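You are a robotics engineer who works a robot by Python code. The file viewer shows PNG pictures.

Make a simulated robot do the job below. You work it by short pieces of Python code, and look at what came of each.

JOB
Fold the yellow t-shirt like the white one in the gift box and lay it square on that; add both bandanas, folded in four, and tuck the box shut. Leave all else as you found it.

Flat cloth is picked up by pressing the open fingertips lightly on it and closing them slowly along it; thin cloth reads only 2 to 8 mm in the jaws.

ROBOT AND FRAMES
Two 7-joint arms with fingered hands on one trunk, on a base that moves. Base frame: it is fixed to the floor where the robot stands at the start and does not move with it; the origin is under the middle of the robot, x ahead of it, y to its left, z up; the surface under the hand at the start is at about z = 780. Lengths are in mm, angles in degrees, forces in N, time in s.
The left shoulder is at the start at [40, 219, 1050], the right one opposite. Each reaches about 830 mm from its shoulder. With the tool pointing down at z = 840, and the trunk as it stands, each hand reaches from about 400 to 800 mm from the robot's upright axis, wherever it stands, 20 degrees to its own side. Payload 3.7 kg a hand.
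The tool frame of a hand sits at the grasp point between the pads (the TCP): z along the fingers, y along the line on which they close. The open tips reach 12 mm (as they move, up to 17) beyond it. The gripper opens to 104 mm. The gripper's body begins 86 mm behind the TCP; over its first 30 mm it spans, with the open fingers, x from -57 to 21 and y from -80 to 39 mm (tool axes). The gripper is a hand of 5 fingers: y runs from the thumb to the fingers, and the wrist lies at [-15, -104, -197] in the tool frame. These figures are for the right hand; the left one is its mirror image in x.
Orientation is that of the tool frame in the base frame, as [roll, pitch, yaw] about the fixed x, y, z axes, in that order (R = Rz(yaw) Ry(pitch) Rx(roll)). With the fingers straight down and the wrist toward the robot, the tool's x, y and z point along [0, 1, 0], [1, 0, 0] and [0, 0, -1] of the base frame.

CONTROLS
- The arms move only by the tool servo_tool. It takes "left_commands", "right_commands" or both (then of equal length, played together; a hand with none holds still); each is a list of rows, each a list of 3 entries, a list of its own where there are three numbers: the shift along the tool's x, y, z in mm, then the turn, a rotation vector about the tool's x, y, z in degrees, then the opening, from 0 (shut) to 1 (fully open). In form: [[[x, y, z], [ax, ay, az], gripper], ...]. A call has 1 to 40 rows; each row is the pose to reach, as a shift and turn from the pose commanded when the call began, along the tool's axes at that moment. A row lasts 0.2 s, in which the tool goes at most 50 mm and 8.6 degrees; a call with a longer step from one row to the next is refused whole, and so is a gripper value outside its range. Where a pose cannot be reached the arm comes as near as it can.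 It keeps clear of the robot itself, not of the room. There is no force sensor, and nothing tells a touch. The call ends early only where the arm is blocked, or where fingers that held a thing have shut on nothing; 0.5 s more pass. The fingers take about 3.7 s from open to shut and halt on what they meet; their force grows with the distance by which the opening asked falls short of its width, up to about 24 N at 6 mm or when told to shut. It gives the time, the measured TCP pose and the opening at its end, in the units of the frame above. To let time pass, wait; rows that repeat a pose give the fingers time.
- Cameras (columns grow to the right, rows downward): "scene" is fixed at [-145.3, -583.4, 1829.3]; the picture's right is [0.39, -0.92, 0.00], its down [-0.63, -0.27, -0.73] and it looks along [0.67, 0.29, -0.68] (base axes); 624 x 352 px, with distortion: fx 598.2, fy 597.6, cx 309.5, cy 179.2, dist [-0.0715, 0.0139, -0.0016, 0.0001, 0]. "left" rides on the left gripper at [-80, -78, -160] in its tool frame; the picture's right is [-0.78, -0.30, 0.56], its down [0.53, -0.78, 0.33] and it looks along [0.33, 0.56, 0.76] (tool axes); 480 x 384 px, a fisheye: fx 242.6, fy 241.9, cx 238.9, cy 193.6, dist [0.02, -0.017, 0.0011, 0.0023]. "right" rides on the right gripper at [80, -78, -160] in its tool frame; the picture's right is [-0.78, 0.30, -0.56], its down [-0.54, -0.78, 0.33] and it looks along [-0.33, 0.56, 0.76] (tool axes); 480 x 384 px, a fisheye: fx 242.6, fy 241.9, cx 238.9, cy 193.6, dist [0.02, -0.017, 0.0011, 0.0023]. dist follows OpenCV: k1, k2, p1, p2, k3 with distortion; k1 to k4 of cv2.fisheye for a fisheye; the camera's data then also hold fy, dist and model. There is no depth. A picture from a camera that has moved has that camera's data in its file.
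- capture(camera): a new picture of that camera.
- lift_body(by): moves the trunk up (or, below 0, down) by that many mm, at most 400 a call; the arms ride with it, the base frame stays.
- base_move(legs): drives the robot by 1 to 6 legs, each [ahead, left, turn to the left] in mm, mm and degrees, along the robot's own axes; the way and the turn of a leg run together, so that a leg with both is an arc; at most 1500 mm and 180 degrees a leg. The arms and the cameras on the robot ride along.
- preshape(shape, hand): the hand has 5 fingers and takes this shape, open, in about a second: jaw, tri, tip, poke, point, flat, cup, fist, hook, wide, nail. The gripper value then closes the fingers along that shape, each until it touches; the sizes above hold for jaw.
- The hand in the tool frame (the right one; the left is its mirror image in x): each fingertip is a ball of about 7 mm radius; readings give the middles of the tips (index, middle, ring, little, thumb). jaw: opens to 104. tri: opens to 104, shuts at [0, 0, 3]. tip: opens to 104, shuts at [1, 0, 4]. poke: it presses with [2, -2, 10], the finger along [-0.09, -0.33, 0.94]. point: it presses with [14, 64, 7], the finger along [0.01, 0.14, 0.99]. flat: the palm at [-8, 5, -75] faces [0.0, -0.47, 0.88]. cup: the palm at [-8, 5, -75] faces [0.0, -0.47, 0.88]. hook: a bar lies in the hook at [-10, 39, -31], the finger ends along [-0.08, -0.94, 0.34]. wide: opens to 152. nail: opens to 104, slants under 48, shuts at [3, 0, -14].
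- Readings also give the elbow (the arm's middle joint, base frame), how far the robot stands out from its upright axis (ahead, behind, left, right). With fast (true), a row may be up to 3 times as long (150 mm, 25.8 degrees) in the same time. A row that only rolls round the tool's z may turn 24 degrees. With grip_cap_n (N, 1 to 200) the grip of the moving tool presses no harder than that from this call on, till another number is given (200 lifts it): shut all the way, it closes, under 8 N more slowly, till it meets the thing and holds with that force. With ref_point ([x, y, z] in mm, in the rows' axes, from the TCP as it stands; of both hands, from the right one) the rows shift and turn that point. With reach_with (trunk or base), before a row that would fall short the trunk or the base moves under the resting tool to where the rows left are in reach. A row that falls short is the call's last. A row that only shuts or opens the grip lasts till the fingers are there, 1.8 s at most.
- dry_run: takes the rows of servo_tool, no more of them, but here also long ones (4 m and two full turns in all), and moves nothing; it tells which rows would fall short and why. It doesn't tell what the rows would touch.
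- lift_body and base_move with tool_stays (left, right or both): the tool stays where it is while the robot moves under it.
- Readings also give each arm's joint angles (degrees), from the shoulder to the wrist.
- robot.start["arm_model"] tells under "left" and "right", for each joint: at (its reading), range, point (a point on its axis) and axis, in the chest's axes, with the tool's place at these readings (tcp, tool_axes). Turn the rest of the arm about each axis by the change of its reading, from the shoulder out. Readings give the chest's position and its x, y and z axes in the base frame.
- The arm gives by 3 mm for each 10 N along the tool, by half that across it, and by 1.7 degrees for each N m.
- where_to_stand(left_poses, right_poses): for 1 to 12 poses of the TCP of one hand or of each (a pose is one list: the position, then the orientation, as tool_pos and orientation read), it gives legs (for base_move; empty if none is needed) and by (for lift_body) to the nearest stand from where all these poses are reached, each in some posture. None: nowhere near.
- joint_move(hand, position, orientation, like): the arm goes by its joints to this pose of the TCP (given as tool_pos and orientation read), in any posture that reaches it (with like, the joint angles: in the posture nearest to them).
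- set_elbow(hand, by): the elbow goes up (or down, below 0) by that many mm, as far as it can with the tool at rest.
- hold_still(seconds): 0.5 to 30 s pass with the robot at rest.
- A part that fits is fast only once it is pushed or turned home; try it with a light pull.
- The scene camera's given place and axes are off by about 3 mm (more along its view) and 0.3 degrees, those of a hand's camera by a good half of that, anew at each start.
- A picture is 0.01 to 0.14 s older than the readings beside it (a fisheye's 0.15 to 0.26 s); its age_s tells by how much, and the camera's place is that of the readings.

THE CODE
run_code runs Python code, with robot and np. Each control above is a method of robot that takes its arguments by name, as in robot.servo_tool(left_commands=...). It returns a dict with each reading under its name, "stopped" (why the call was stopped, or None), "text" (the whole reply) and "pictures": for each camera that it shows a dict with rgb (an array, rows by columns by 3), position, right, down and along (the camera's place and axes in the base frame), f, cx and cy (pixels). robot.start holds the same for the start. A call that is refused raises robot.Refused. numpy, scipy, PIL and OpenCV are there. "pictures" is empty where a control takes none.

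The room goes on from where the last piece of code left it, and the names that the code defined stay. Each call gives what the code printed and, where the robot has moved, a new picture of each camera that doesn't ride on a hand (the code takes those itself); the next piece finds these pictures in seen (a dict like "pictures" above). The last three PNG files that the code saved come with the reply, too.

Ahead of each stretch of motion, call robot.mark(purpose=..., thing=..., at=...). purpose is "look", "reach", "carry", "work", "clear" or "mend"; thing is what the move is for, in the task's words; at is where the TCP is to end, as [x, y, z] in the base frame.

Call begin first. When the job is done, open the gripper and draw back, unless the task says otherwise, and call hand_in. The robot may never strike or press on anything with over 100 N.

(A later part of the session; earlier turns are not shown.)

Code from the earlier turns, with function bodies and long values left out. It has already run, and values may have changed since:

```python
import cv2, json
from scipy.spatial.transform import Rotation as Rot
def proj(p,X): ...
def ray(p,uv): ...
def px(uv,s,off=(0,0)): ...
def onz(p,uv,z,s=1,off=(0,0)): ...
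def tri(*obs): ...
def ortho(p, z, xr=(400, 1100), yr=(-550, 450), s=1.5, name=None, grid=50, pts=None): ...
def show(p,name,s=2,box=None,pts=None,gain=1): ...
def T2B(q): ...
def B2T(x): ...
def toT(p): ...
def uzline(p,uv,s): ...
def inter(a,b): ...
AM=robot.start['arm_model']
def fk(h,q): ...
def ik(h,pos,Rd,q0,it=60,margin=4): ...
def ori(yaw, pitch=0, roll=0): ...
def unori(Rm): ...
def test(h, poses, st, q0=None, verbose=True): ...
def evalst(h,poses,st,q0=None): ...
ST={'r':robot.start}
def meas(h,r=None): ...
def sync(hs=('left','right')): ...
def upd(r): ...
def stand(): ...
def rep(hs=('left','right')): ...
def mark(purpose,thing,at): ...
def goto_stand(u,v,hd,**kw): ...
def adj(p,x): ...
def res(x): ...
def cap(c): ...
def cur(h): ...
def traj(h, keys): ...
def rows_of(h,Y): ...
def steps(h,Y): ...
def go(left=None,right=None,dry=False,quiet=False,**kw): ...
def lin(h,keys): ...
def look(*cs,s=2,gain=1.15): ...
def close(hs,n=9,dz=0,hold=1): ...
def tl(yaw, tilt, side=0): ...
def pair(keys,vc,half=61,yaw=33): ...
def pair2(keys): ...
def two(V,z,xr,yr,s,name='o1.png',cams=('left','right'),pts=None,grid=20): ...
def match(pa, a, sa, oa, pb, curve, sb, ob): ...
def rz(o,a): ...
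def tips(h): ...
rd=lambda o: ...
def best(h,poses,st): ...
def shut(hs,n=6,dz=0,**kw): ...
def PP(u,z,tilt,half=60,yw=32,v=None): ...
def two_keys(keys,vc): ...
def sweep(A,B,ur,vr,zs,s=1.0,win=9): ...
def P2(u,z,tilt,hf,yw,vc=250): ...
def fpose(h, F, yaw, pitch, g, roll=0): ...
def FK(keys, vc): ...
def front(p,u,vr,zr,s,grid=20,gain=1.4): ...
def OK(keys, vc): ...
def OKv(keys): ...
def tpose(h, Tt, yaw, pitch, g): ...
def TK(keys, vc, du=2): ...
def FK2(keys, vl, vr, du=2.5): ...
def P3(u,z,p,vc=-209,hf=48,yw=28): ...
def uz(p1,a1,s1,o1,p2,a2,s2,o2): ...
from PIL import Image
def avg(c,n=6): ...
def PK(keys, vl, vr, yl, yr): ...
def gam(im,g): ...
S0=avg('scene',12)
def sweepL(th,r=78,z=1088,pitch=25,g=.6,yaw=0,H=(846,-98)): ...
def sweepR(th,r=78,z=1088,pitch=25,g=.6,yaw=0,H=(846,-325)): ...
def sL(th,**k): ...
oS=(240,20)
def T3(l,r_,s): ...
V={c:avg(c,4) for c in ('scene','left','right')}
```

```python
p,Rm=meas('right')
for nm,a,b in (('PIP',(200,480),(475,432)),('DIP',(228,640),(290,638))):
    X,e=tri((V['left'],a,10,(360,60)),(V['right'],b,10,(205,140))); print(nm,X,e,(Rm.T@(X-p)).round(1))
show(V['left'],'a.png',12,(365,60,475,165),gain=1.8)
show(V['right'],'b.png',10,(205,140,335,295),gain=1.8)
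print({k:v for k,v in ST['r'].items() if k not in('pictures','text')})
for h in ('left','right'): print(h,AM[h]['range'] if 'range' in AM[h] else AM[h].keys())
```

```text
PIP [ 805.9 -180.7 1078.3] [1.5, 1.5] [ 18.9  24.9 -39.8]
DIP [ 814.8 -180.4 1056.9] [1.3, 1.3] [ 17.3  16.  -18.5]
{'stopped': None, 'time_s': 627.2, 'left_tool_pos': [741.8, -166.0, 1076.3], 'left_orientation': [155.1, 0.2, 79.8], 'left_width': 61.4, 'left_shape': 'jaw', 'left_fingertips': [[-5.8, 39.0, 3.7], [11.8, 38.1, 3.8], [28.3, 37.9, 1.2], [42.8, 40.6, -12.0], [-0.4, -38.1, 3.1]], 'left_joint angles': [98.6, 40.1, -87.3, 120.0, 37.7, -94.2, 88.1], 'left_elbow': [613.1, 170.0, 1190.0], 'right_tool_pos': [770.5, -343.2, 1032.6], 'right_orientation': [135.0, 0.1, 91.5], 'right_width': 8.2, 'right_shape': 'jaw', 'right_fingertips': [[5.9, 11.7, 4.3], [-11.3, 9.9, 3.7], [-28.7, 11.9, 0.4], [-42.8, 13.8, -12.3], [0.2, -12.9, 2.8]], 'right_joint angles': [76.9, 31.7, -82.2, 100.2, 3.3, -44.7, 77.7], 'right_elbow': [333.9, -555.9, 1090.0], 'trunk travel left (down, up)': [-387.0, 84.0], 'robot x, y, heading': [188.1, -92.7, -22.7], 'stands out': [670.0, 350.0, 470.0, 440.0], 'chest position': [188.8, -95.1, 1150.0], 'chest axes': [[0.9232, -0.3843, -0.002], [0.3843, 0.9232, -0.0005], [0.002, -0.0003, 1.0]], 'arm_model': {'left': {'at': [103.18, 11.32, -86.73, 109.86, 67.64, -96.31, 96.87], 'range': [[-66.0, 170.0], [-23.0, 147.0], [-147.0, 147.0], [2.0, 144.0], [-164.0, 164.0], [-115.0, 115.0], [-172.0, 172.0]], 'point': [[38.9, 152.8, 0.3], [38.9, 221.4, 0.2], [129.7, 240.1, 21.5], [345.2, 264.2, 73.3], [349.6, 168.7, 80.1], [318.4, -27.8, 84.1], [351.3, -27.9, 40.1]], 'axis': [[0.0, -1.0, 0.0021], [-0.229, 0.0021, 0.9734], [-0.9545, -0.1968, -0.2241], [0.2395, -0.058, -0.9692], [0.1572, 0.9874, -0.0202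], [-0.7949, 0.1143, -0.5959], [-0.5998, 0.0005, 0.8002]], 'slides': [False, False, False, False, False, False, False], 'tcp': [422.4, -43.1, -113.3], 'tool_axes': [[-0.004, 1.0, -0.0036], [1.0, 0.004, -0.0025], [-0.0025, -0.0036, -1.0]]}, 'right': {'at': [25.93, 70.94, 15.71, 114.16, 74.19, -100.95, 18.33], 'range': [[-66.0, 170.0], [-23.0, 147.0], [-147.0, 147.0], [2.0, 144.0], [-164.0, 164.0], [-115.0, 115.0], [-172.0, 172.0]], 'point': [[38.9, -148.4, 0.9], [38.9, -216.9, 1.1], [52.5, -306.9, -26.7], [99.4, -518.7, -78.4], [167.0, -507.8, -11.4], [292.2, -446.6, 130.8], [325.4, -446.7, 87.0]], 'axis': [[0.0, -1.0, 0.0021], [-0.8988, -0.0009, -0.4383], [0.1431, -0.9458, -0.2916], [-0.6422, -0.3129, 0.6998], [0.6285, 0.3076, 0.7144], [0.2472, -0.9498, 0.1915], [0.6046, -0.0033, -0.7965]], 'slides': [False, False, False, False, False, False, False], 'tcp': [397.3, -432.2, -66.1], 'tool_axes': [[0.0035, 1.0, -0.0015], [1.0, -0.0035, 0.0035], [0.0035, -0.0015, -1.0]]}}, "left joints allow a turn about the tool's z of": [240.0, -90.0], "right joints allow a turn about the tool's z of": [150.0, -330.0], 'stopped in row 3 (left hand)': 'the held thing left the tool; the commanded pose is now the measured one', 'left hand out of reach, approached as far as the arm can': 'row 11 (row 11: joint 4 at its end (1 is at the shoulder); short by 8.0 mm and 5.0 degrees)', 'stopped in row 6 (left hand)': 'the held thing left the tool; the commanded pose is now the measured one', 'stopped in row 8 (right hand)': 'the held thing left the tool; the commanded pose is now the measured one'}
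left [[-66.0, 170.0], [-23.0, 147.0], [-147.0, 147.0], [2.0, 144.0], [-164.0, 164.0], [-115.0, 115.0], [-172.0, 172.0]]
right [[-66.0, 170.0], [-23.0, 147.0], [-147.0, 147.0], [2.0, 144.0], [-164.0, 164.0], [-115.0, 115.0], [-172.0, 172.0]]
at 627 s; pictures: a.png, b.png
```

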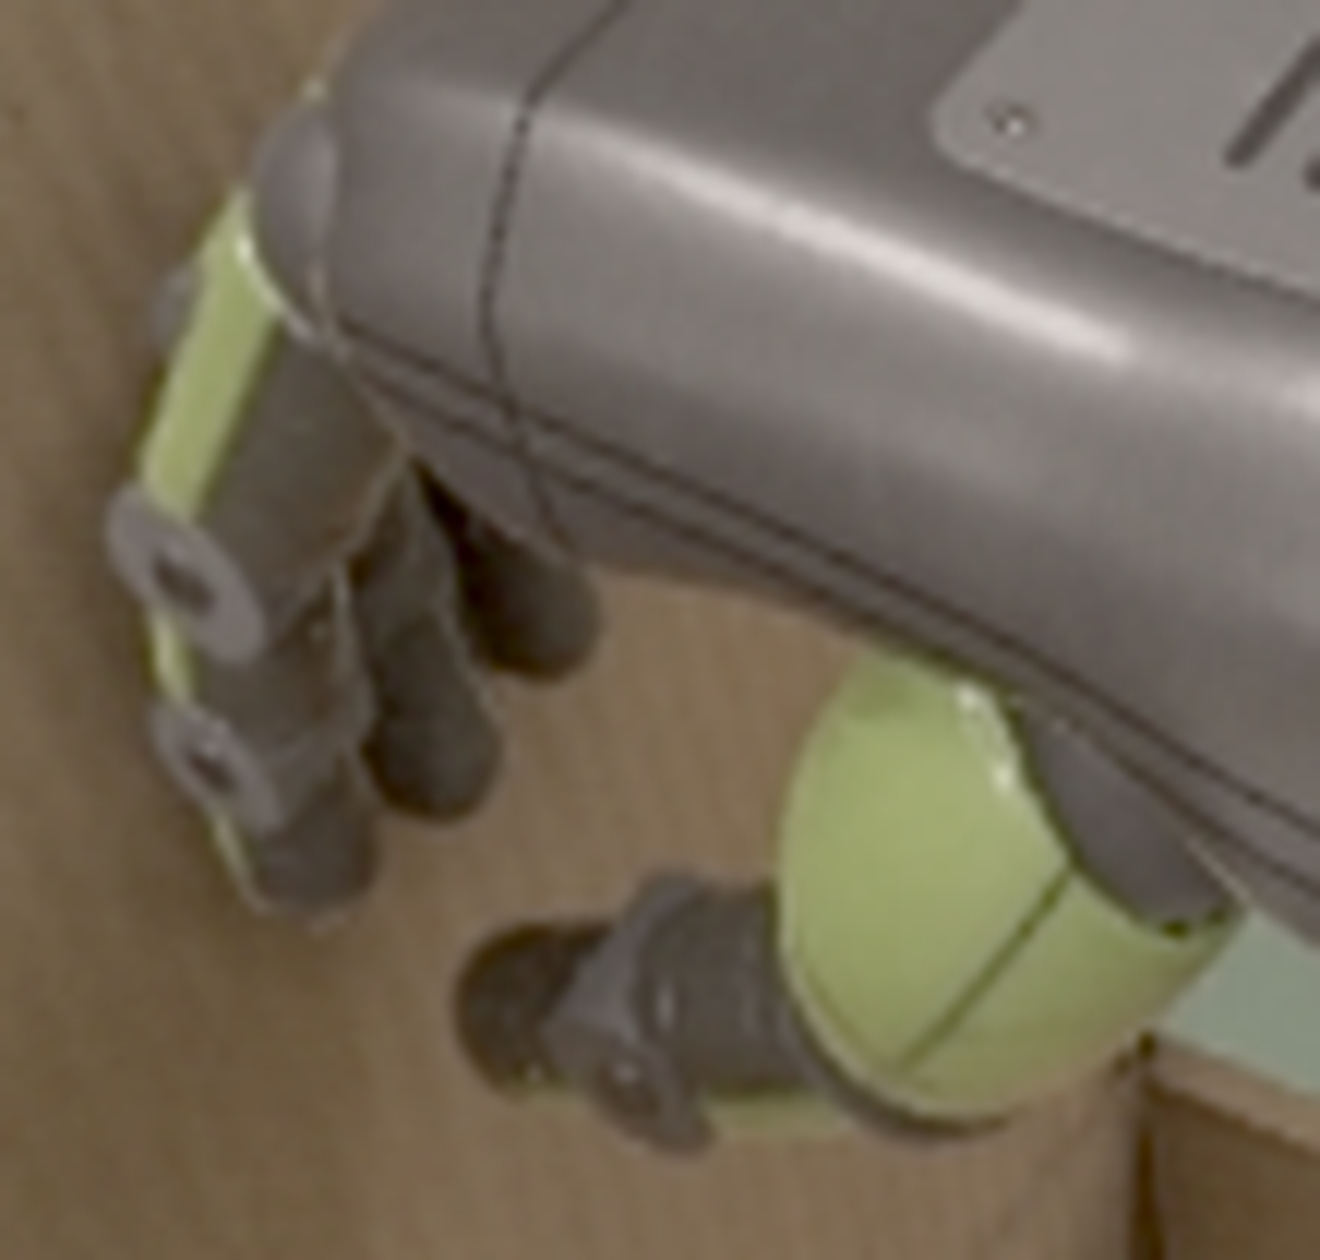

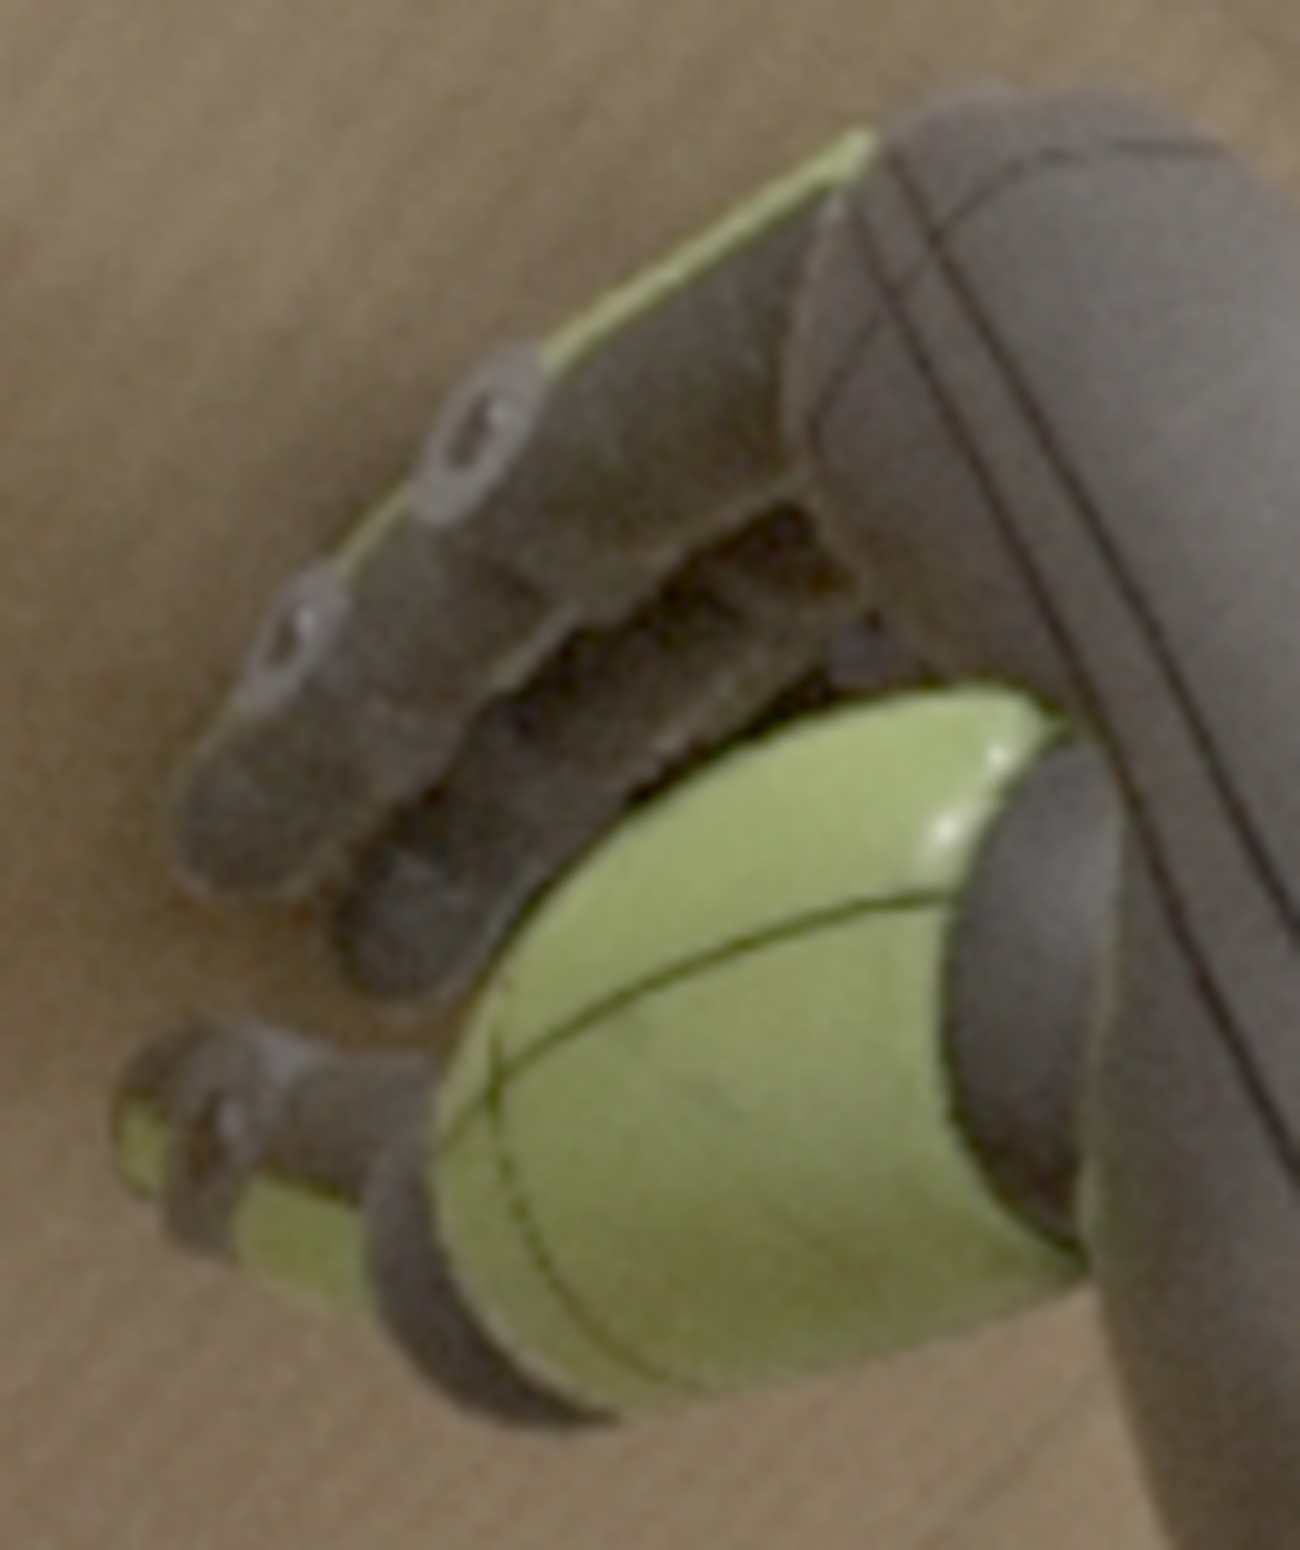

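```python
X,e=tri((V['left'],(625,1085),12,(365,60)),(V['right'],(215,1130),10,(205,140))); print('thumb IP',(Rm.T@(X-p)).round(1),e)
C=np.array([844.5,-211.5])
def bx(q,psi,C=C):
    a=np.radians(psi); q=np.array(q,float); o=q.copy()
    o[0]=C[0]+np.cos(a)*q[0]-np.sin(a)*q[1]; o[1]=C[1]+np.sin(a)*q[0]+np.cos(a)*q[1]
    if len(q)>3: o[3]+=psi
    return o
def dust(h,th,thh,g,r=56,z=1068,roll=78,finger=False,hw=113.5):
    # box-frame pose; th flap angle, thh hand angle; finger=True: the fingertips (not the TCP) lie on the flap's outer face
    s=1 if h=='left' else -1; t=np.radians(th)
    P=np.array([-r*np.sin(t),s*(hw+r*np.cos(t)),z]); n=np.array([np.cos(t),s*np.sin(t),0])
    Rm=ori(s*thh,0,-s*roll)
    if finger: P=P+8.5*n-Rm@np.array([0,7+52*g,3.5])
    else: P=P-Rm@np.array([0,0,3.5])
    return np.r_[P,s*thh,0,-s*roll,g]
def tuck(th,pitch,g,r=36,v=10):
    t=np.radians(th); P=np.array([-r*np.sin(t),v,1142+r*np.cos(t)])-ori(0,pitch,0)@np.array([0,0,3.5])
    return np.r_[P,0,pitch,0,g]
def t2(h,poses,st,q=None):
    Rc=Rot.from_euler('z',st[2],degrees=True).as_matrix(); c=np.array([st[0],st[1],st[3]])
    q=np.array(ST['r'][h+'_joint angles'] if q is None else q,float)
    for ps in poses:
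        q,e,pts=ik(h,Rc.T@(np.array(ps[:3])-c),Rc.T@ori(*ps[3:6]),q)
        print(h[0],np.round(ps[:6]).astype(int),'err %.1f'%e,q.round().astype(int),'elb',(Rc@pts[3]+c).round(),'wr',(Rc@pts[5]+c).round())
    return q
st=stand()
qL=t2('left',[[782,-32,1082,15,10,-15],[790,-40,1075,22,5,-45]]+[bx(dust('left',*a),ps) for a,ps in [((8,13,.6),14.7),((15,30,0),10),((42,57,0),3),((57,57,0),0)]]+[bx(dust('left',th,57,.45,finger=True),0) for th in (80,110)],st)
qR=t2('right',[[785,-207,1120,13,45,0],[800,-205,1215,14,45,0]]+[bx(tuck(*a),14.7) for a in [(0,10,.5),(20,35,0),(50,65,0),(80,95,0),(105,105,0)]]+[[740,-300,1100,10,70,20],[800,-450,1070,12,30,55]]+[bx(dust('right',*a),ps) for a,ps in [((0,5,.6),14.7),((15,30,0),10),((42,57,0),3),((57,57,0),0)]]+[bx(dust('right',th,57,.45,finger=True),0) for th in (80,110)],st)
```

```text
thumb IP [ 12.5 -24.  -25. ] [1.3, 1.3]
l [ 782  -32 1082   15   10  -15] err 0.0 [ 97  39 -80 108  51 -92  95] elb [ 577.  277. 1183.] wr [ 634.   -4. 1248.]
l [ 790  -40 1075   22    5  -45] err 0.0 [ 83  50 -73 116  40 -71 117] elb [ 548.  331. 1130.] wr [ 627.   56. 1194.]
l [ 792  -47 1069   28    0  -78] err 0.0 [ 59  54 -65 121   4 -53 154] elb [ 513.  352. 1054.] wr [ 609.   78. 1095.]
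l [ 799  -46 1069   40    0  -78] err 0.0 [ 57  45 -63 122  -3 -72 154] elb [ 530.  316. 1030.] wr [ 593.   37. 1095.]
l [ 796  -57 1069   60    0  -78] err 0.0 [  57   28  -64  117  -16 -101  154] elb [ 557.  228. 1001.] wr [ 574.  -49. 1095.]
l [ 795  -66 1069   57    0  -78] err 0.0 [ 55  28 -62 117 -17 -97 151] elb [552. 228. 993.] wr [ 573.  -46. 1095.]
l [ 771 -104 1069   57    0  -78] err 0.0 [  54   20  -63  116  -22 -102  149] elb [552. 185. 979.] wr [ 550.  -84. 1095.]
l [ 770 -133 1069   57    0  -78] err 0.0 [  54   14  -62  112  -25 -102  147] elb [550. 153. 972.] wr [ 548. -114. 1095.]
r [ 785 -207 1120   13   45    0] err 0.0 [ 88  38 -81 109  19 -48  72] elb [ 413. -507. 1145.] wr [ 581. -270. 1186.]
r [ 800 -205 1215   14   45    0] err 0.0 [101  35 -80 100  38 -47  62] elb [ 420. -493. 1206.] wr [ 597. -271. 1281.]
r [ 841 -202 1181   15   10    0] err 0.2 [112  13 -89  55  89 -62  20] elb [ 468. -387. 1268.] wr [ 713. -251. 1358.]
r [ 828 -205 1179   15   35    0] err 0.0 [109  30 -94  89  54 -40  56] elb [ 428. -471. 1244.] wr [ 640. -270. 1280.]
r [ 812 -210 1167   15   65    0] err 0.0 [ 82  37 -79 104 -14 -39  93] elb [ 414. -504. 1118.] wr [ 600. -281. 1155.]
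r [ 804 -212 1148   15   95    0] err 0.0 [ 51  26 -58  93 -92 -38 135] elb [ 397. -449.  977.] wr [ 627. -274. 1027.]
r [ 805 -212 1132   15  105    0] err 0.0 [  51   22  -62   82 -109  -51  151] elb [ 407. -430.  971.] wr [ 651. -267.  980.]
r [ 740 -300 1100   10   70   20] err 0.1 [ 49  55 -54 107 -85 -12 160] elb [ 295. -554. 1033.] wr [ 552. -416. 1064.]
r [ 800 -450 1070   12   30   55] err 14.6 [ 73  30 -28  25 -62  80 143] elb [ 428. -483. 1089.] wr [ 679. -634. 1107.]
r [ 888 -379 1069   10    0   78] err 61.3 [  89   20 -130   15   34   69  161] elb [ 469. -436. 1135.] wr [ 735. -554. 1096.]
r [ 858 -382 1069  -20    0   78] err 0.0 [ 101   36 -130   54   41   35  151] elb [ 416. -501. 1188.] wr [ 693. -531. 1095.]
r [ 812 -370 1069  -54    0   78] err 0.0 [ 57  47 -55 101  12 -40 140] elb [ 339. -537. 1038.] wr [ 592. -401. 1095.]
r [ 795 -357 1069  -57    0   78] err 0.0 [ 53  46 -52 107   8 -48 142] elb [ 335. -532. 1024.] wr [ 573. -377. 1095.]
r [ 771 -319 1069  -57    0   78] err 0.0 [ 50  44 -50 114   4 -56 142] elb [ 338. -522. 1008.] wr [ 550. -339. 1095.]
r [ 770 -290 1069  -57    0   78] err 0.0 [ 49  39 -50 115   1 -61 141] elb [ 353. -503.  994.] wr [ 548. -309. 1095.]
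at 627 s; pictures: none, as the robot has not moved
```

```python
L1=bx(dust('left',8,13,.6),14.7); R1=bx(tuck(0,10,.55),14.7)
KL=[(2,[777,-30,1078,4,20,-4,.6]),(6,[786,-36,1078,15,9,-28,.6]),(10,[791,-43,1072,24,2,-56,.6]),(14,L1)]
KR=[(3,[790,-204,1068,13,45,0,.15]),(7,[782,-208,1198,14,42,0,.5]),(9,[808,-206,1233,15,33,0,.55]),(11,[835,-203,1222,15,20,0,.55]),(14,R1)]
YL=traj('left',KL);YR=traj('right',KR)
def boxpt(P,psi):
    a=np.radians(-psi); d=np.array(P[:2])-C
    return np.array([np.cos(a)*d[0]-np.sin(a)*d[1],np.sin(a)*d[0]+np.cos(a)*d[1],P[2]])
for y in YR:
    Rr=ori(*y[3:6]); print(np.round(boxpt(y[:3]+Rr@[0,7+52*y[6],3.5],14.7)),np.round(boxpt(y[:3]+Rr@[0,-8-52*y[6],3],14.7)))
r=go(left=YL,right=YR,dry=True)
```

```text
[ -18.   20. 1044.] [ -36.   21. 1027.]
[ -31.   21. 1058.] [ -50.   21. 1039.]
[ -38.   21. 1076.] [ -60.   21. 1055.]
[ -39.   20. 1104.] [ -66.   21. 1078.]
[ -37.   19. 1145.] [ -73.   20. 1111.]
[ -35.   19. 1186.] [ -79.   20. 1145.]
[ -33.   19. 1217.] [ -83.   20. 1173.]
[ -21.   17. 1240.] [ -76.   18. 1196.]
[  -2.   15. 1249.] [ -63.   14. 1211.]
[  15.   12. 1242.] [ -50.   12. 1210.]
[  28.   11. 1231.] [ -40.   10. 1207.]
[  32.   10. 1215.] [ -38.   10. 1196.]
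[  34.   10. 1195.] [ -37.   10. 1181.]
[  35.   10. 1184.] [ -36.   10. 1172.]
{'left': (np.float64(9.3), np.float64(7.7)), 'right': (np.float64(38.0), np.float64(6.7))}
every row is in reach
left fingertips at the last pose, as now bent (base frame): [[809.0, -184.0, 1073.0], [807.0, -181.0, 1057.0], [805.0, -175.0, 1041.0], [804.0, -159.0, 1029.0], [735.0, -205.0, 1068.0]]
right fingertips at the last pose, as now bent (base frame): [[802.0, -344.0, 1180.0], [802.0, -361.0, 1180.0], [804.0, -378.0, 1184.0], [805.0, -393.0, 1196.0], [778.0, -352.0, 1177.0]]
at 627 s; pictures: scene
```

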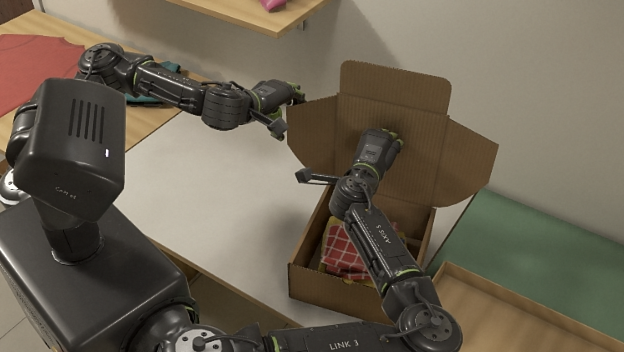

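```python
mark('reach','gift box flaps',R1)
r=go(left=YL,right=YR)
V={c:avg(c,4) for c in ('scene','left','right')}
show(V['scene'],'a.png',5,(230,20,560,340))
show(V['left'],'b.png',2.5,gain=1.3)
show(V['right'],'c.png',2.5,gain=1.3)
```

```text
t 631.1 stopped None stand [ 201.9  -57.   -12.2 1150.3]
  left [ 792.8  -46.4 1068.6] [ 27.5  -0.1 -78.1] w 60.4 | meas-cmd [ 0.3  0.6 -0.1] q [ 60  55 -65 122   4 -52 154] elb [ 509.  353. 1058.]
  right [ 841.1 -200.1 1181.8] [14.9  9.9  0. ] w 56.8 | meas-cmd [-0.2  1.9  0.4] q [109  12 -82  56  84 -66  21] elb [ 473. -391. 1256.]
  wall 34s
at 631 s; pictures: scene, a.png, b.png, c.png
```

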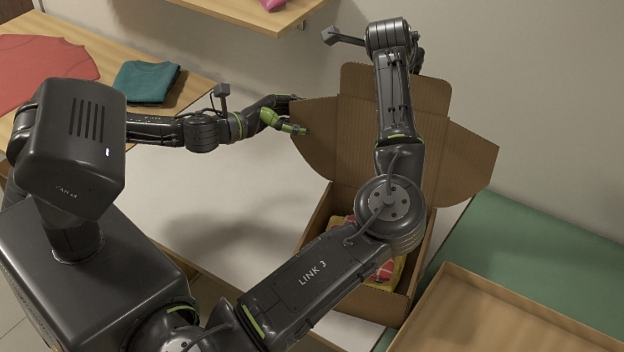

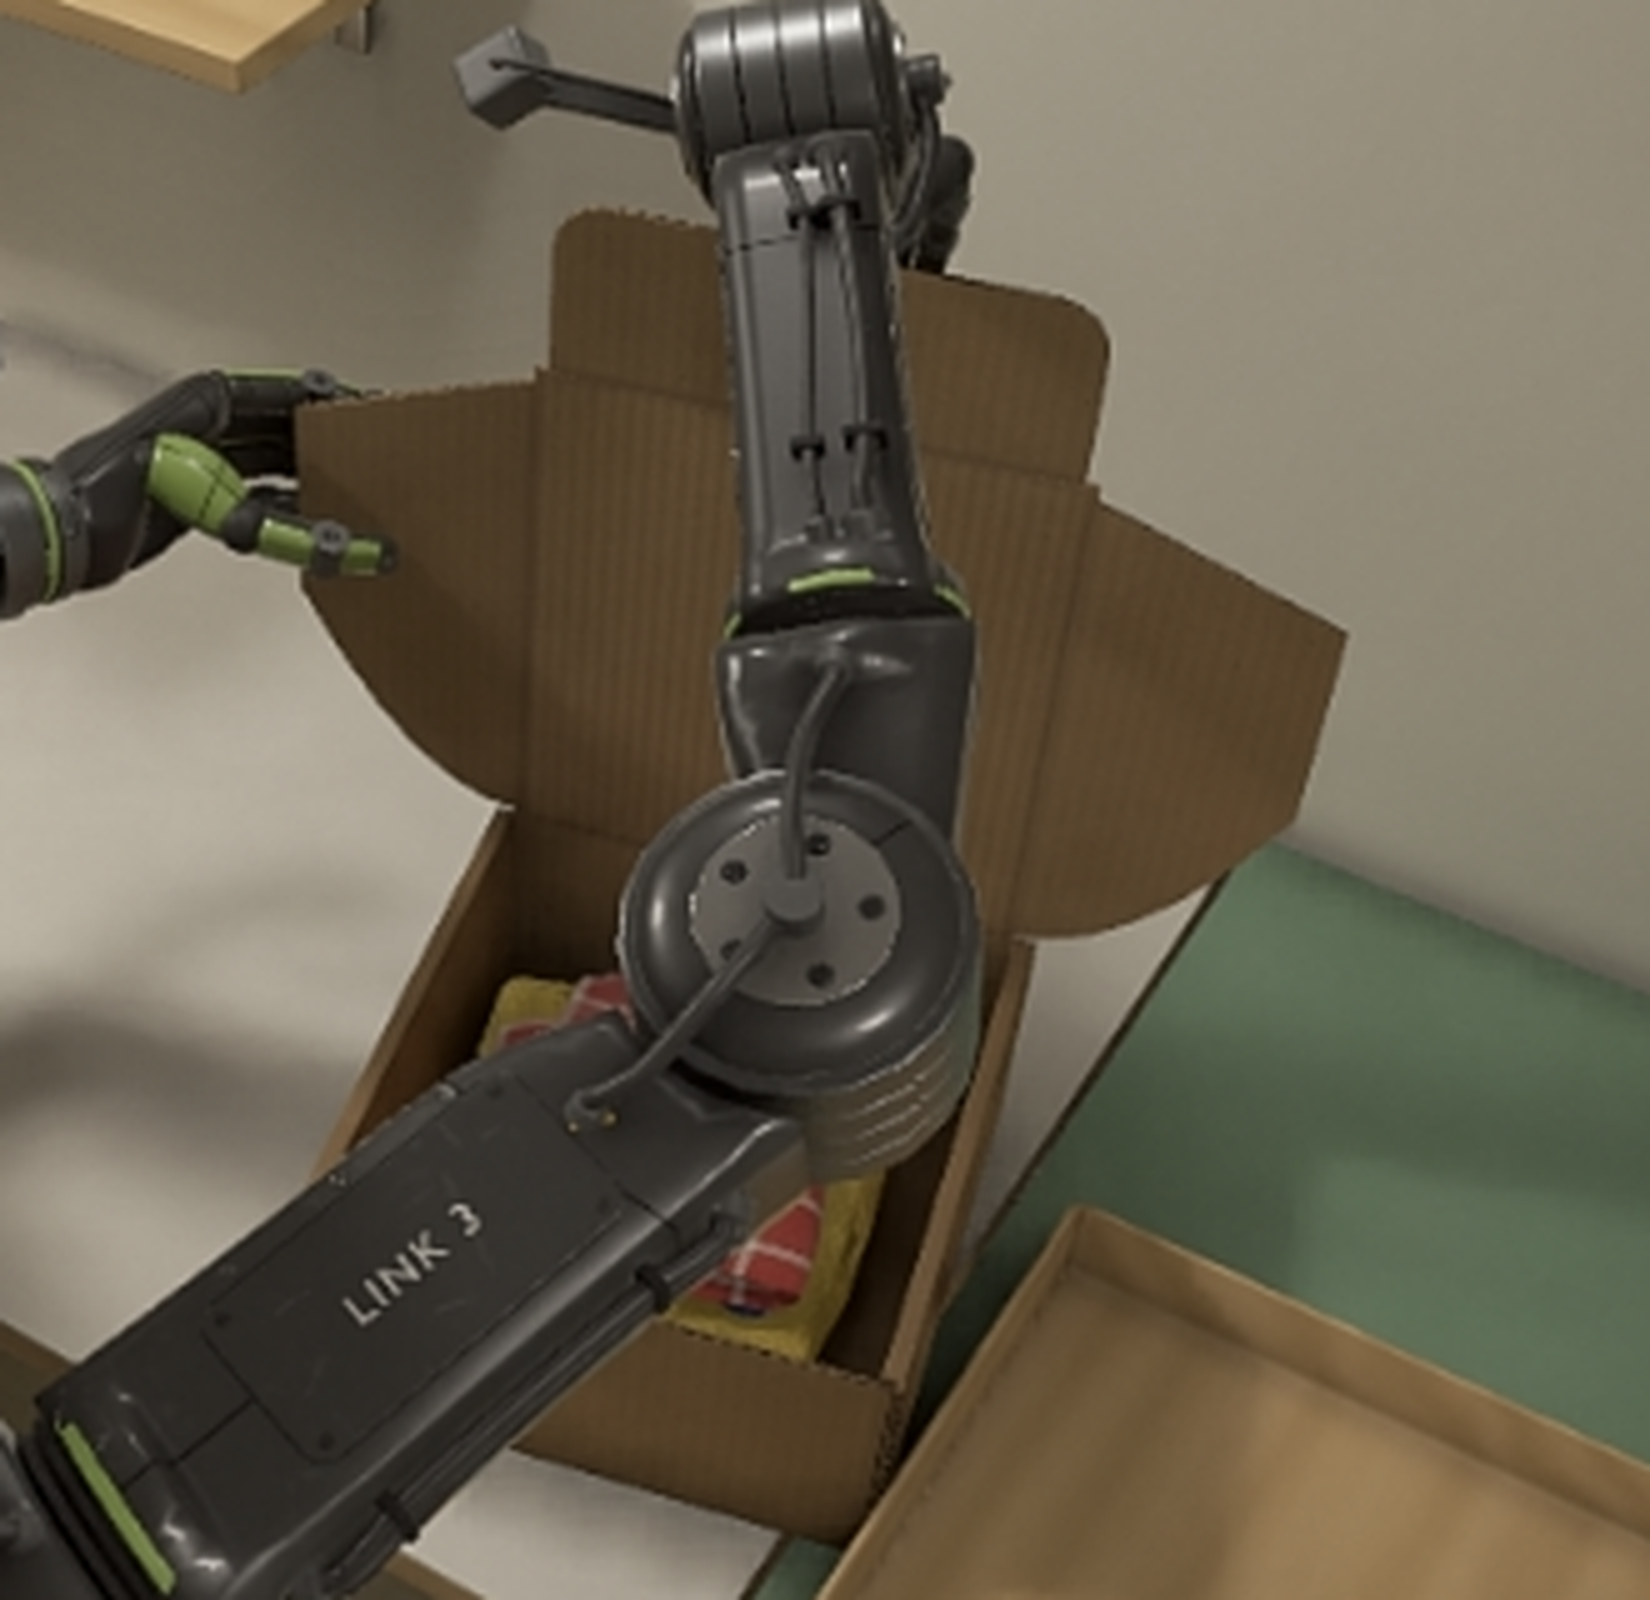

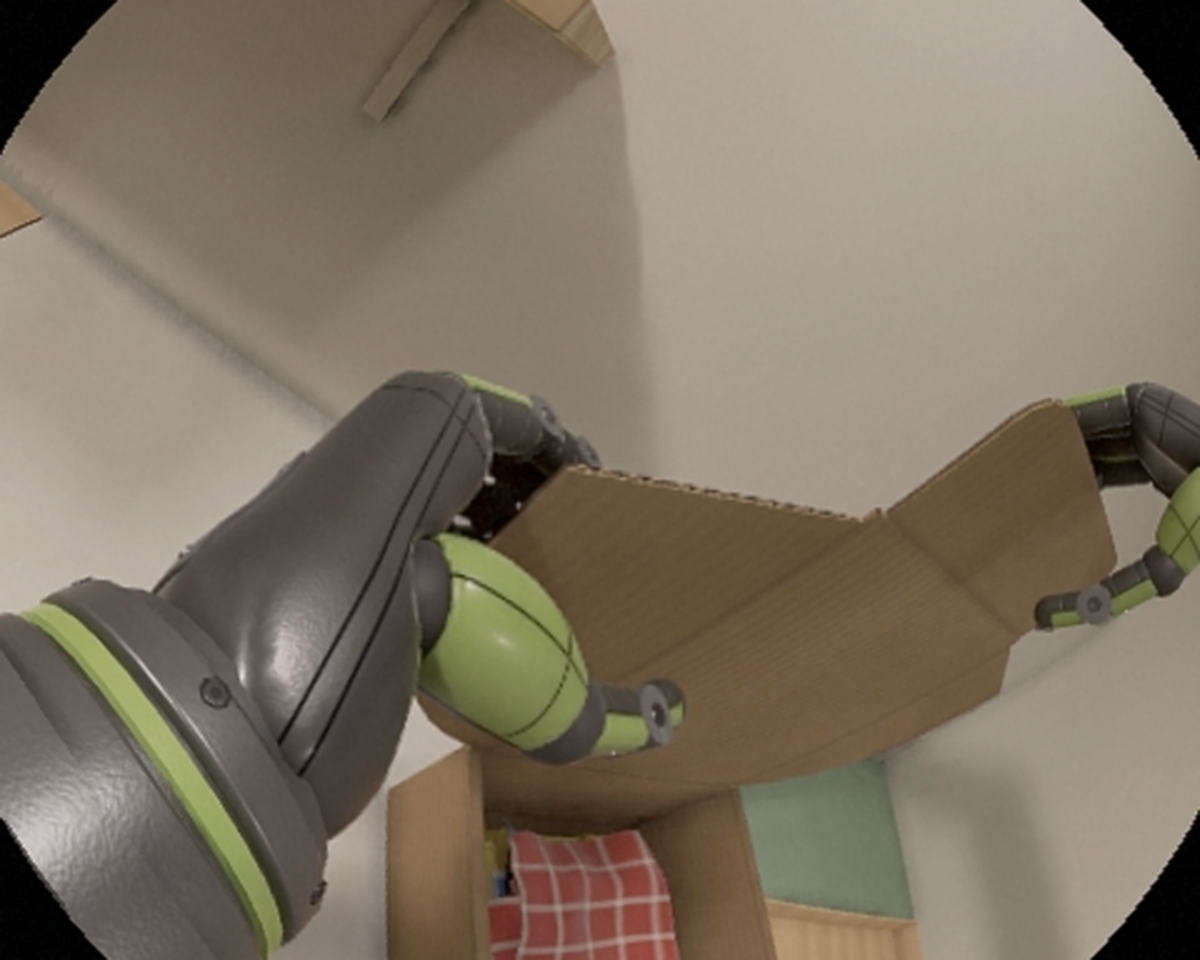

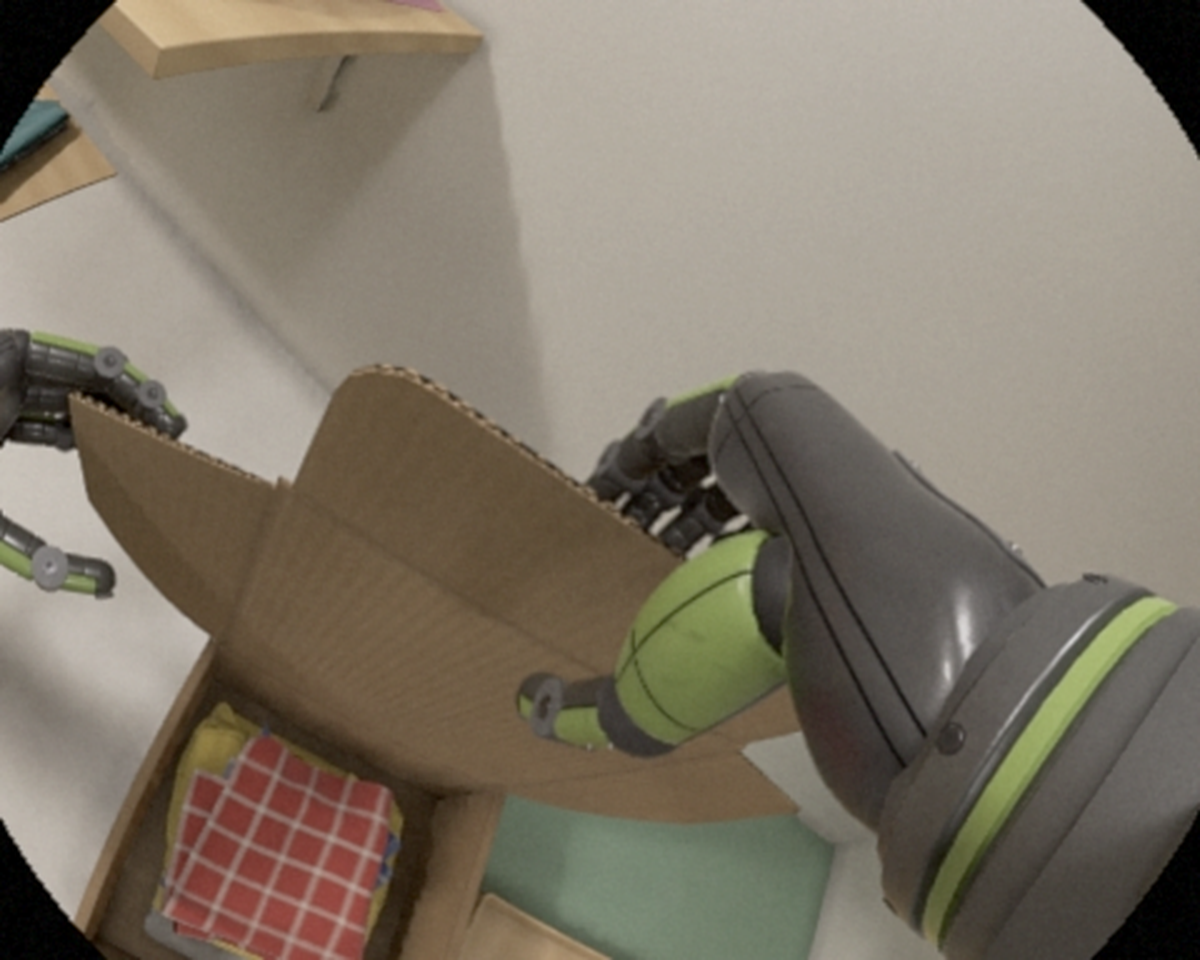

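```python
so=(230,20)
print('L flap tip',tri((V['left'],(568,464),2.5),(V['right'],(70,395),2.5),(V['scene'],(293,403),5,so)), tri((V['left'],(568,464),2.5),(V['right'],(70,395),2.5)))
print('lid TL',tri((V['left'],(878,510),2.5),(V['right'],(283,478),2.5),(V['scene'],(537,368),5,so)), tri((V['left'],(878,510),2.5),(V['right'],(283,478),2.5)))
print('hinge L',tri((V['left'],(472,745),2.5),(V['right'],(213,638),2.5),(V['scene'],(508,808),5,so)))
print('hinge R',tri((V['left'],(738,787),2.5),(V['right'],(503,793),2.5),(V['scene'],(1032,940),5,so)))
print('lid TR',onz(V['scene'],(1099,486),1142,5,so),'R tip',onz(V['scene'],(1349,632),1099,5,so),tri((V['right'],(741,748),2.5),(V['scene'],(1349,632),5,so)),tri((V['right'],(800,811),2.5),(V['scene'],(1349,632),5,so)))
print('FR',onz(V['scene'],(900,1385),893,5,so))
print('tuck top',[onz(V['right'],q,1222,2.5).round() for q in ((420,378),(560,470),(680,552))],[onz(V['scene'],q,1222,5,so).round() for q in ((640,212),(1040,294))])
```

```text
L flap tip (array([ 790.1,   -4. , 1100.6]), [0.7, 1.0, 1.1]) (array([ 789.4,   -3.5, 1100.7]), [0.6, 0.6])
lid TL (array([ 818. , -103.6, 1141.7]), [0.6, 1.7, 1.8]) (array([ 817. , -102.3, 1142.7]), [0.3, 0.3])
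hinge L (array([821.9, -93.5, 892.2]), [1.3, 3.2, 2.7])
hinge R (array([ 877.8, -331. ,  891.4]), [1.1, 1.8, 1.0])
lid TR [ 868.77422615 -324.64872417 1142.        ] R tip [ 893.29458293 -424.99412511 1099.        ] (array([ 953.2, -411.5, 1045.5]), [5.3, 5.3]) (array([ 896.9, -424.4, 1096.4]), [0.2, 0.2])
FR [ 631.6617333  -390.53544967  893.        ]
tuck top [array([ 820., -123., 1222.]), array([ 831., -163., 1222.]), array([ 842., -204., 1222.])] [array([ 826., -143., 1222.]), array([ 859., -292., 1222.])]
at 631 s; pictures: none, as the robot has not moved
```

```python
C[:]=[845.3,-212.0]
L2=bx(dust('left',0.5,10,0),14.7); R2=bx(tuck(0,10,0),14.7)
print(L2.round(1),R2.round(1))
mark('reach','gift box flaps',R2)
a=L2.copy();a[6]=.25;b=R2.copy();b[6]=.22
r=go(left=lin('left',[(6,a),(11,L2)]),right=lin('right',[(6,b),(11,R2)]),grip_cap_n=20)
print(r['left_fingertips'],r['right_fingertips'])
V={c:avg(c,2) for c in ('scene','left','right')}
show(V['left'],'b.png',2.5,gain=1.3)
show(V['right'],'c.png',2.5,gain=1.3)
```

```text
[ 800.4  -45.1 1068.7   24.7    0.   -78.     0. ] [ 842.2 -202.5 1181.4   14.7   10.     0.     0. ]
t 636.1 stopped None stand [ 201.9  -57.   -12.2 1150.3]
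  left [ 800.8  -44.7 1068.8] [ 24.7   0.3 -78.2] w 6.3 | meas-cmd [0.4 0.3 0.1] q [ 60  56 -65 119   6 -46 152] elb [ 506.  357. 1061.]
  right [ 841.7 -201.3 1182.4] [15.2  9.9 -0.2] w 0.0 | meas-cmd [-0.5  1.2  1. ] q [109  12 -82  56  84 -66  20] elb [ 473. -390. 1256.]
  wall 58s
[[-5.8, 7.8, 2.9], [10.7, 9.2, 2.4], [28.1, 10.1, 0.4], [42.7, 12.0, -11.3], [-1.5, -4.3, 0.5]] [[4.3, 4.9, 4.5], [-11.1, 4.4, 4.3], [-28.2, 4.6, 0.5], [-42.7, 6.4, -12.4], [-0.2, -6.5, 2.9]]
at 636 s; pictures: scene, b.png, c.png
```

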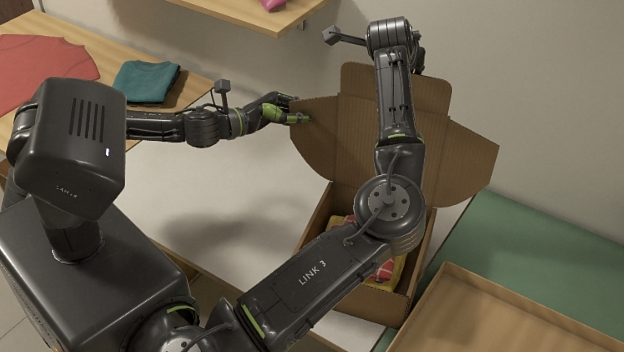

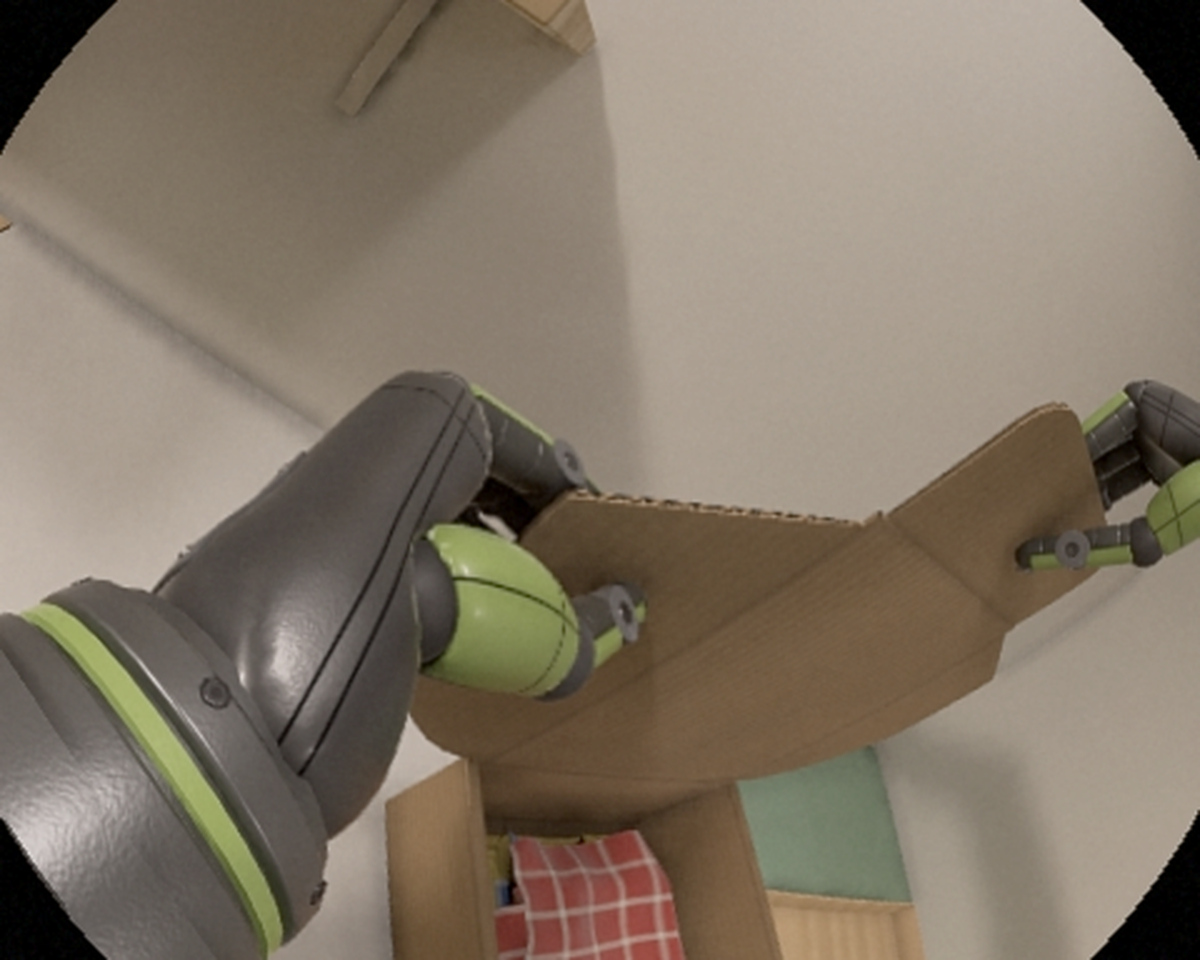

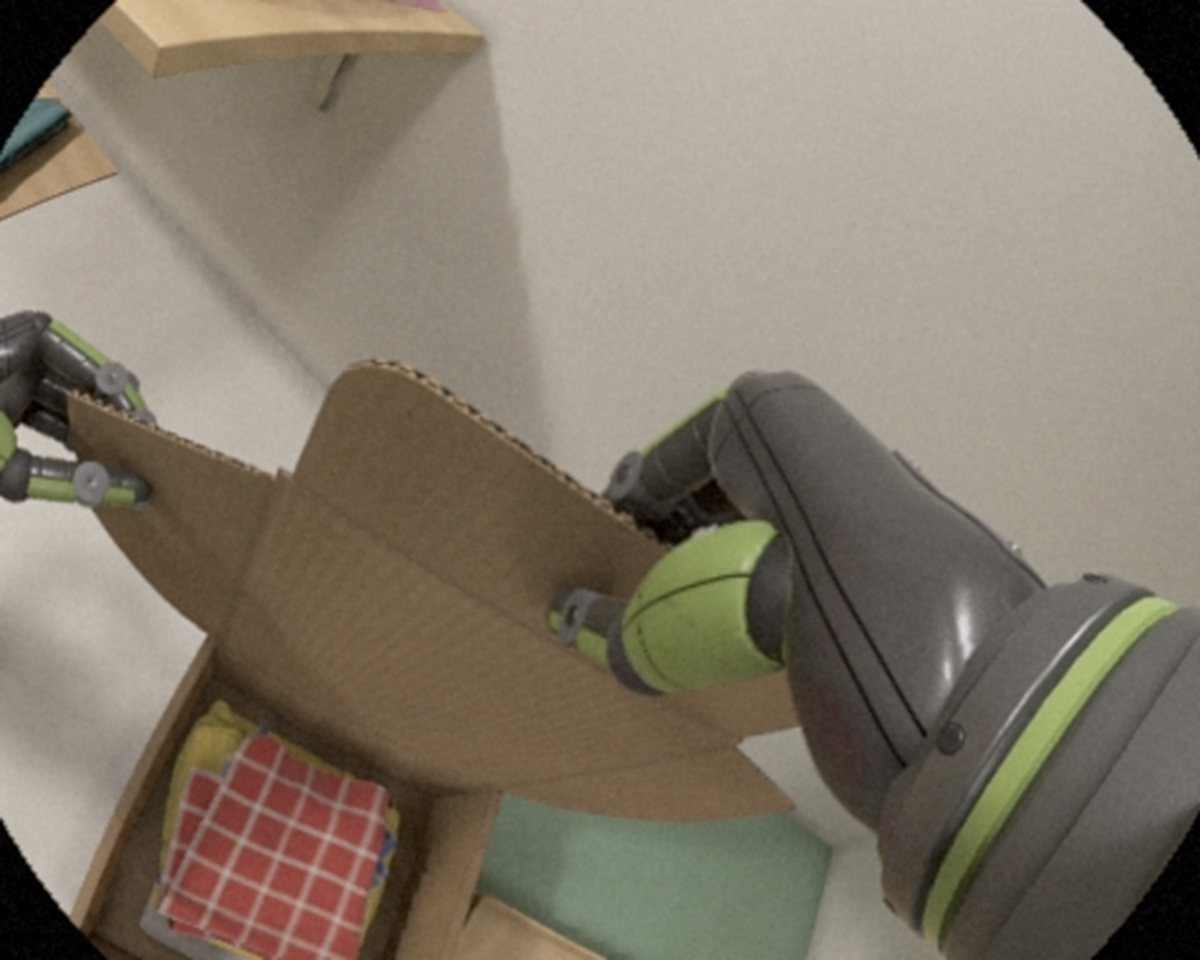

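```python
n=12; s_=np.linspace(0,1,n+1)[1:]; s_=s_*s_*(3-2*s_)*.6+s_*.4
YL=np.array([bx(dust('left',0.5,10-8*s,0),14.7-16.2*s) for s in s_])
YR=np.array([bx(tuck(45*s,10+48*s,0),14.7-16.2*s) for s in s_])
mark('work','gift box tuck flap',YR[-1])
r=go(left=YL,right=YR)
print(r['left_fingertips'],r['right_fingertips'])
V={c:avg(c,2) for c in ('scene','left','right')}
show(V['scene'],'a.png',5,(230,20,560,340))
show(V['left'],'b.png',2.5,gain=1.3)
show(V['right'],'c.png',2.5,gain=1.3)
```

```text
t 639.0 stopped None stand [ 201.9  -57.   -12.2 1149.9]
  left [ 850.1  -39.2 1068. ] [  0.5   0.4 -78.1] w 5.9 | meas-cmd [ 0.9 -0.1 -0.7] q [  95   55 -107   90   42    6  132] elb [ 530.  348. 1161.]
  right [ 814.9 -198.5 1174. ] [ 0.4 58.  -1.1] w 0.0 | meas-cmd [-2.2  2.7  4.7] q [ 96  28 -90 105   1 -66  90] elb [ 449. -469. 1181.]
  wall 104s
[[-6.4, 7.3, 2.7], [10.7, 9.2, 2.4], [28.1, 10.1, 0.4], [42.7, 12.0, -11.3], [0.5, -5.3, 0.8]] [[3.3, 5.1, 4.0], [-10.8, 5.6, 4.5], [-28.4, 5.5, 1.0], [-44.1, 8.2, -10.8], [-0.9, -7.0, 3.2]]
at 639 s; pictures: scene, a.png, b.png, c.png
```

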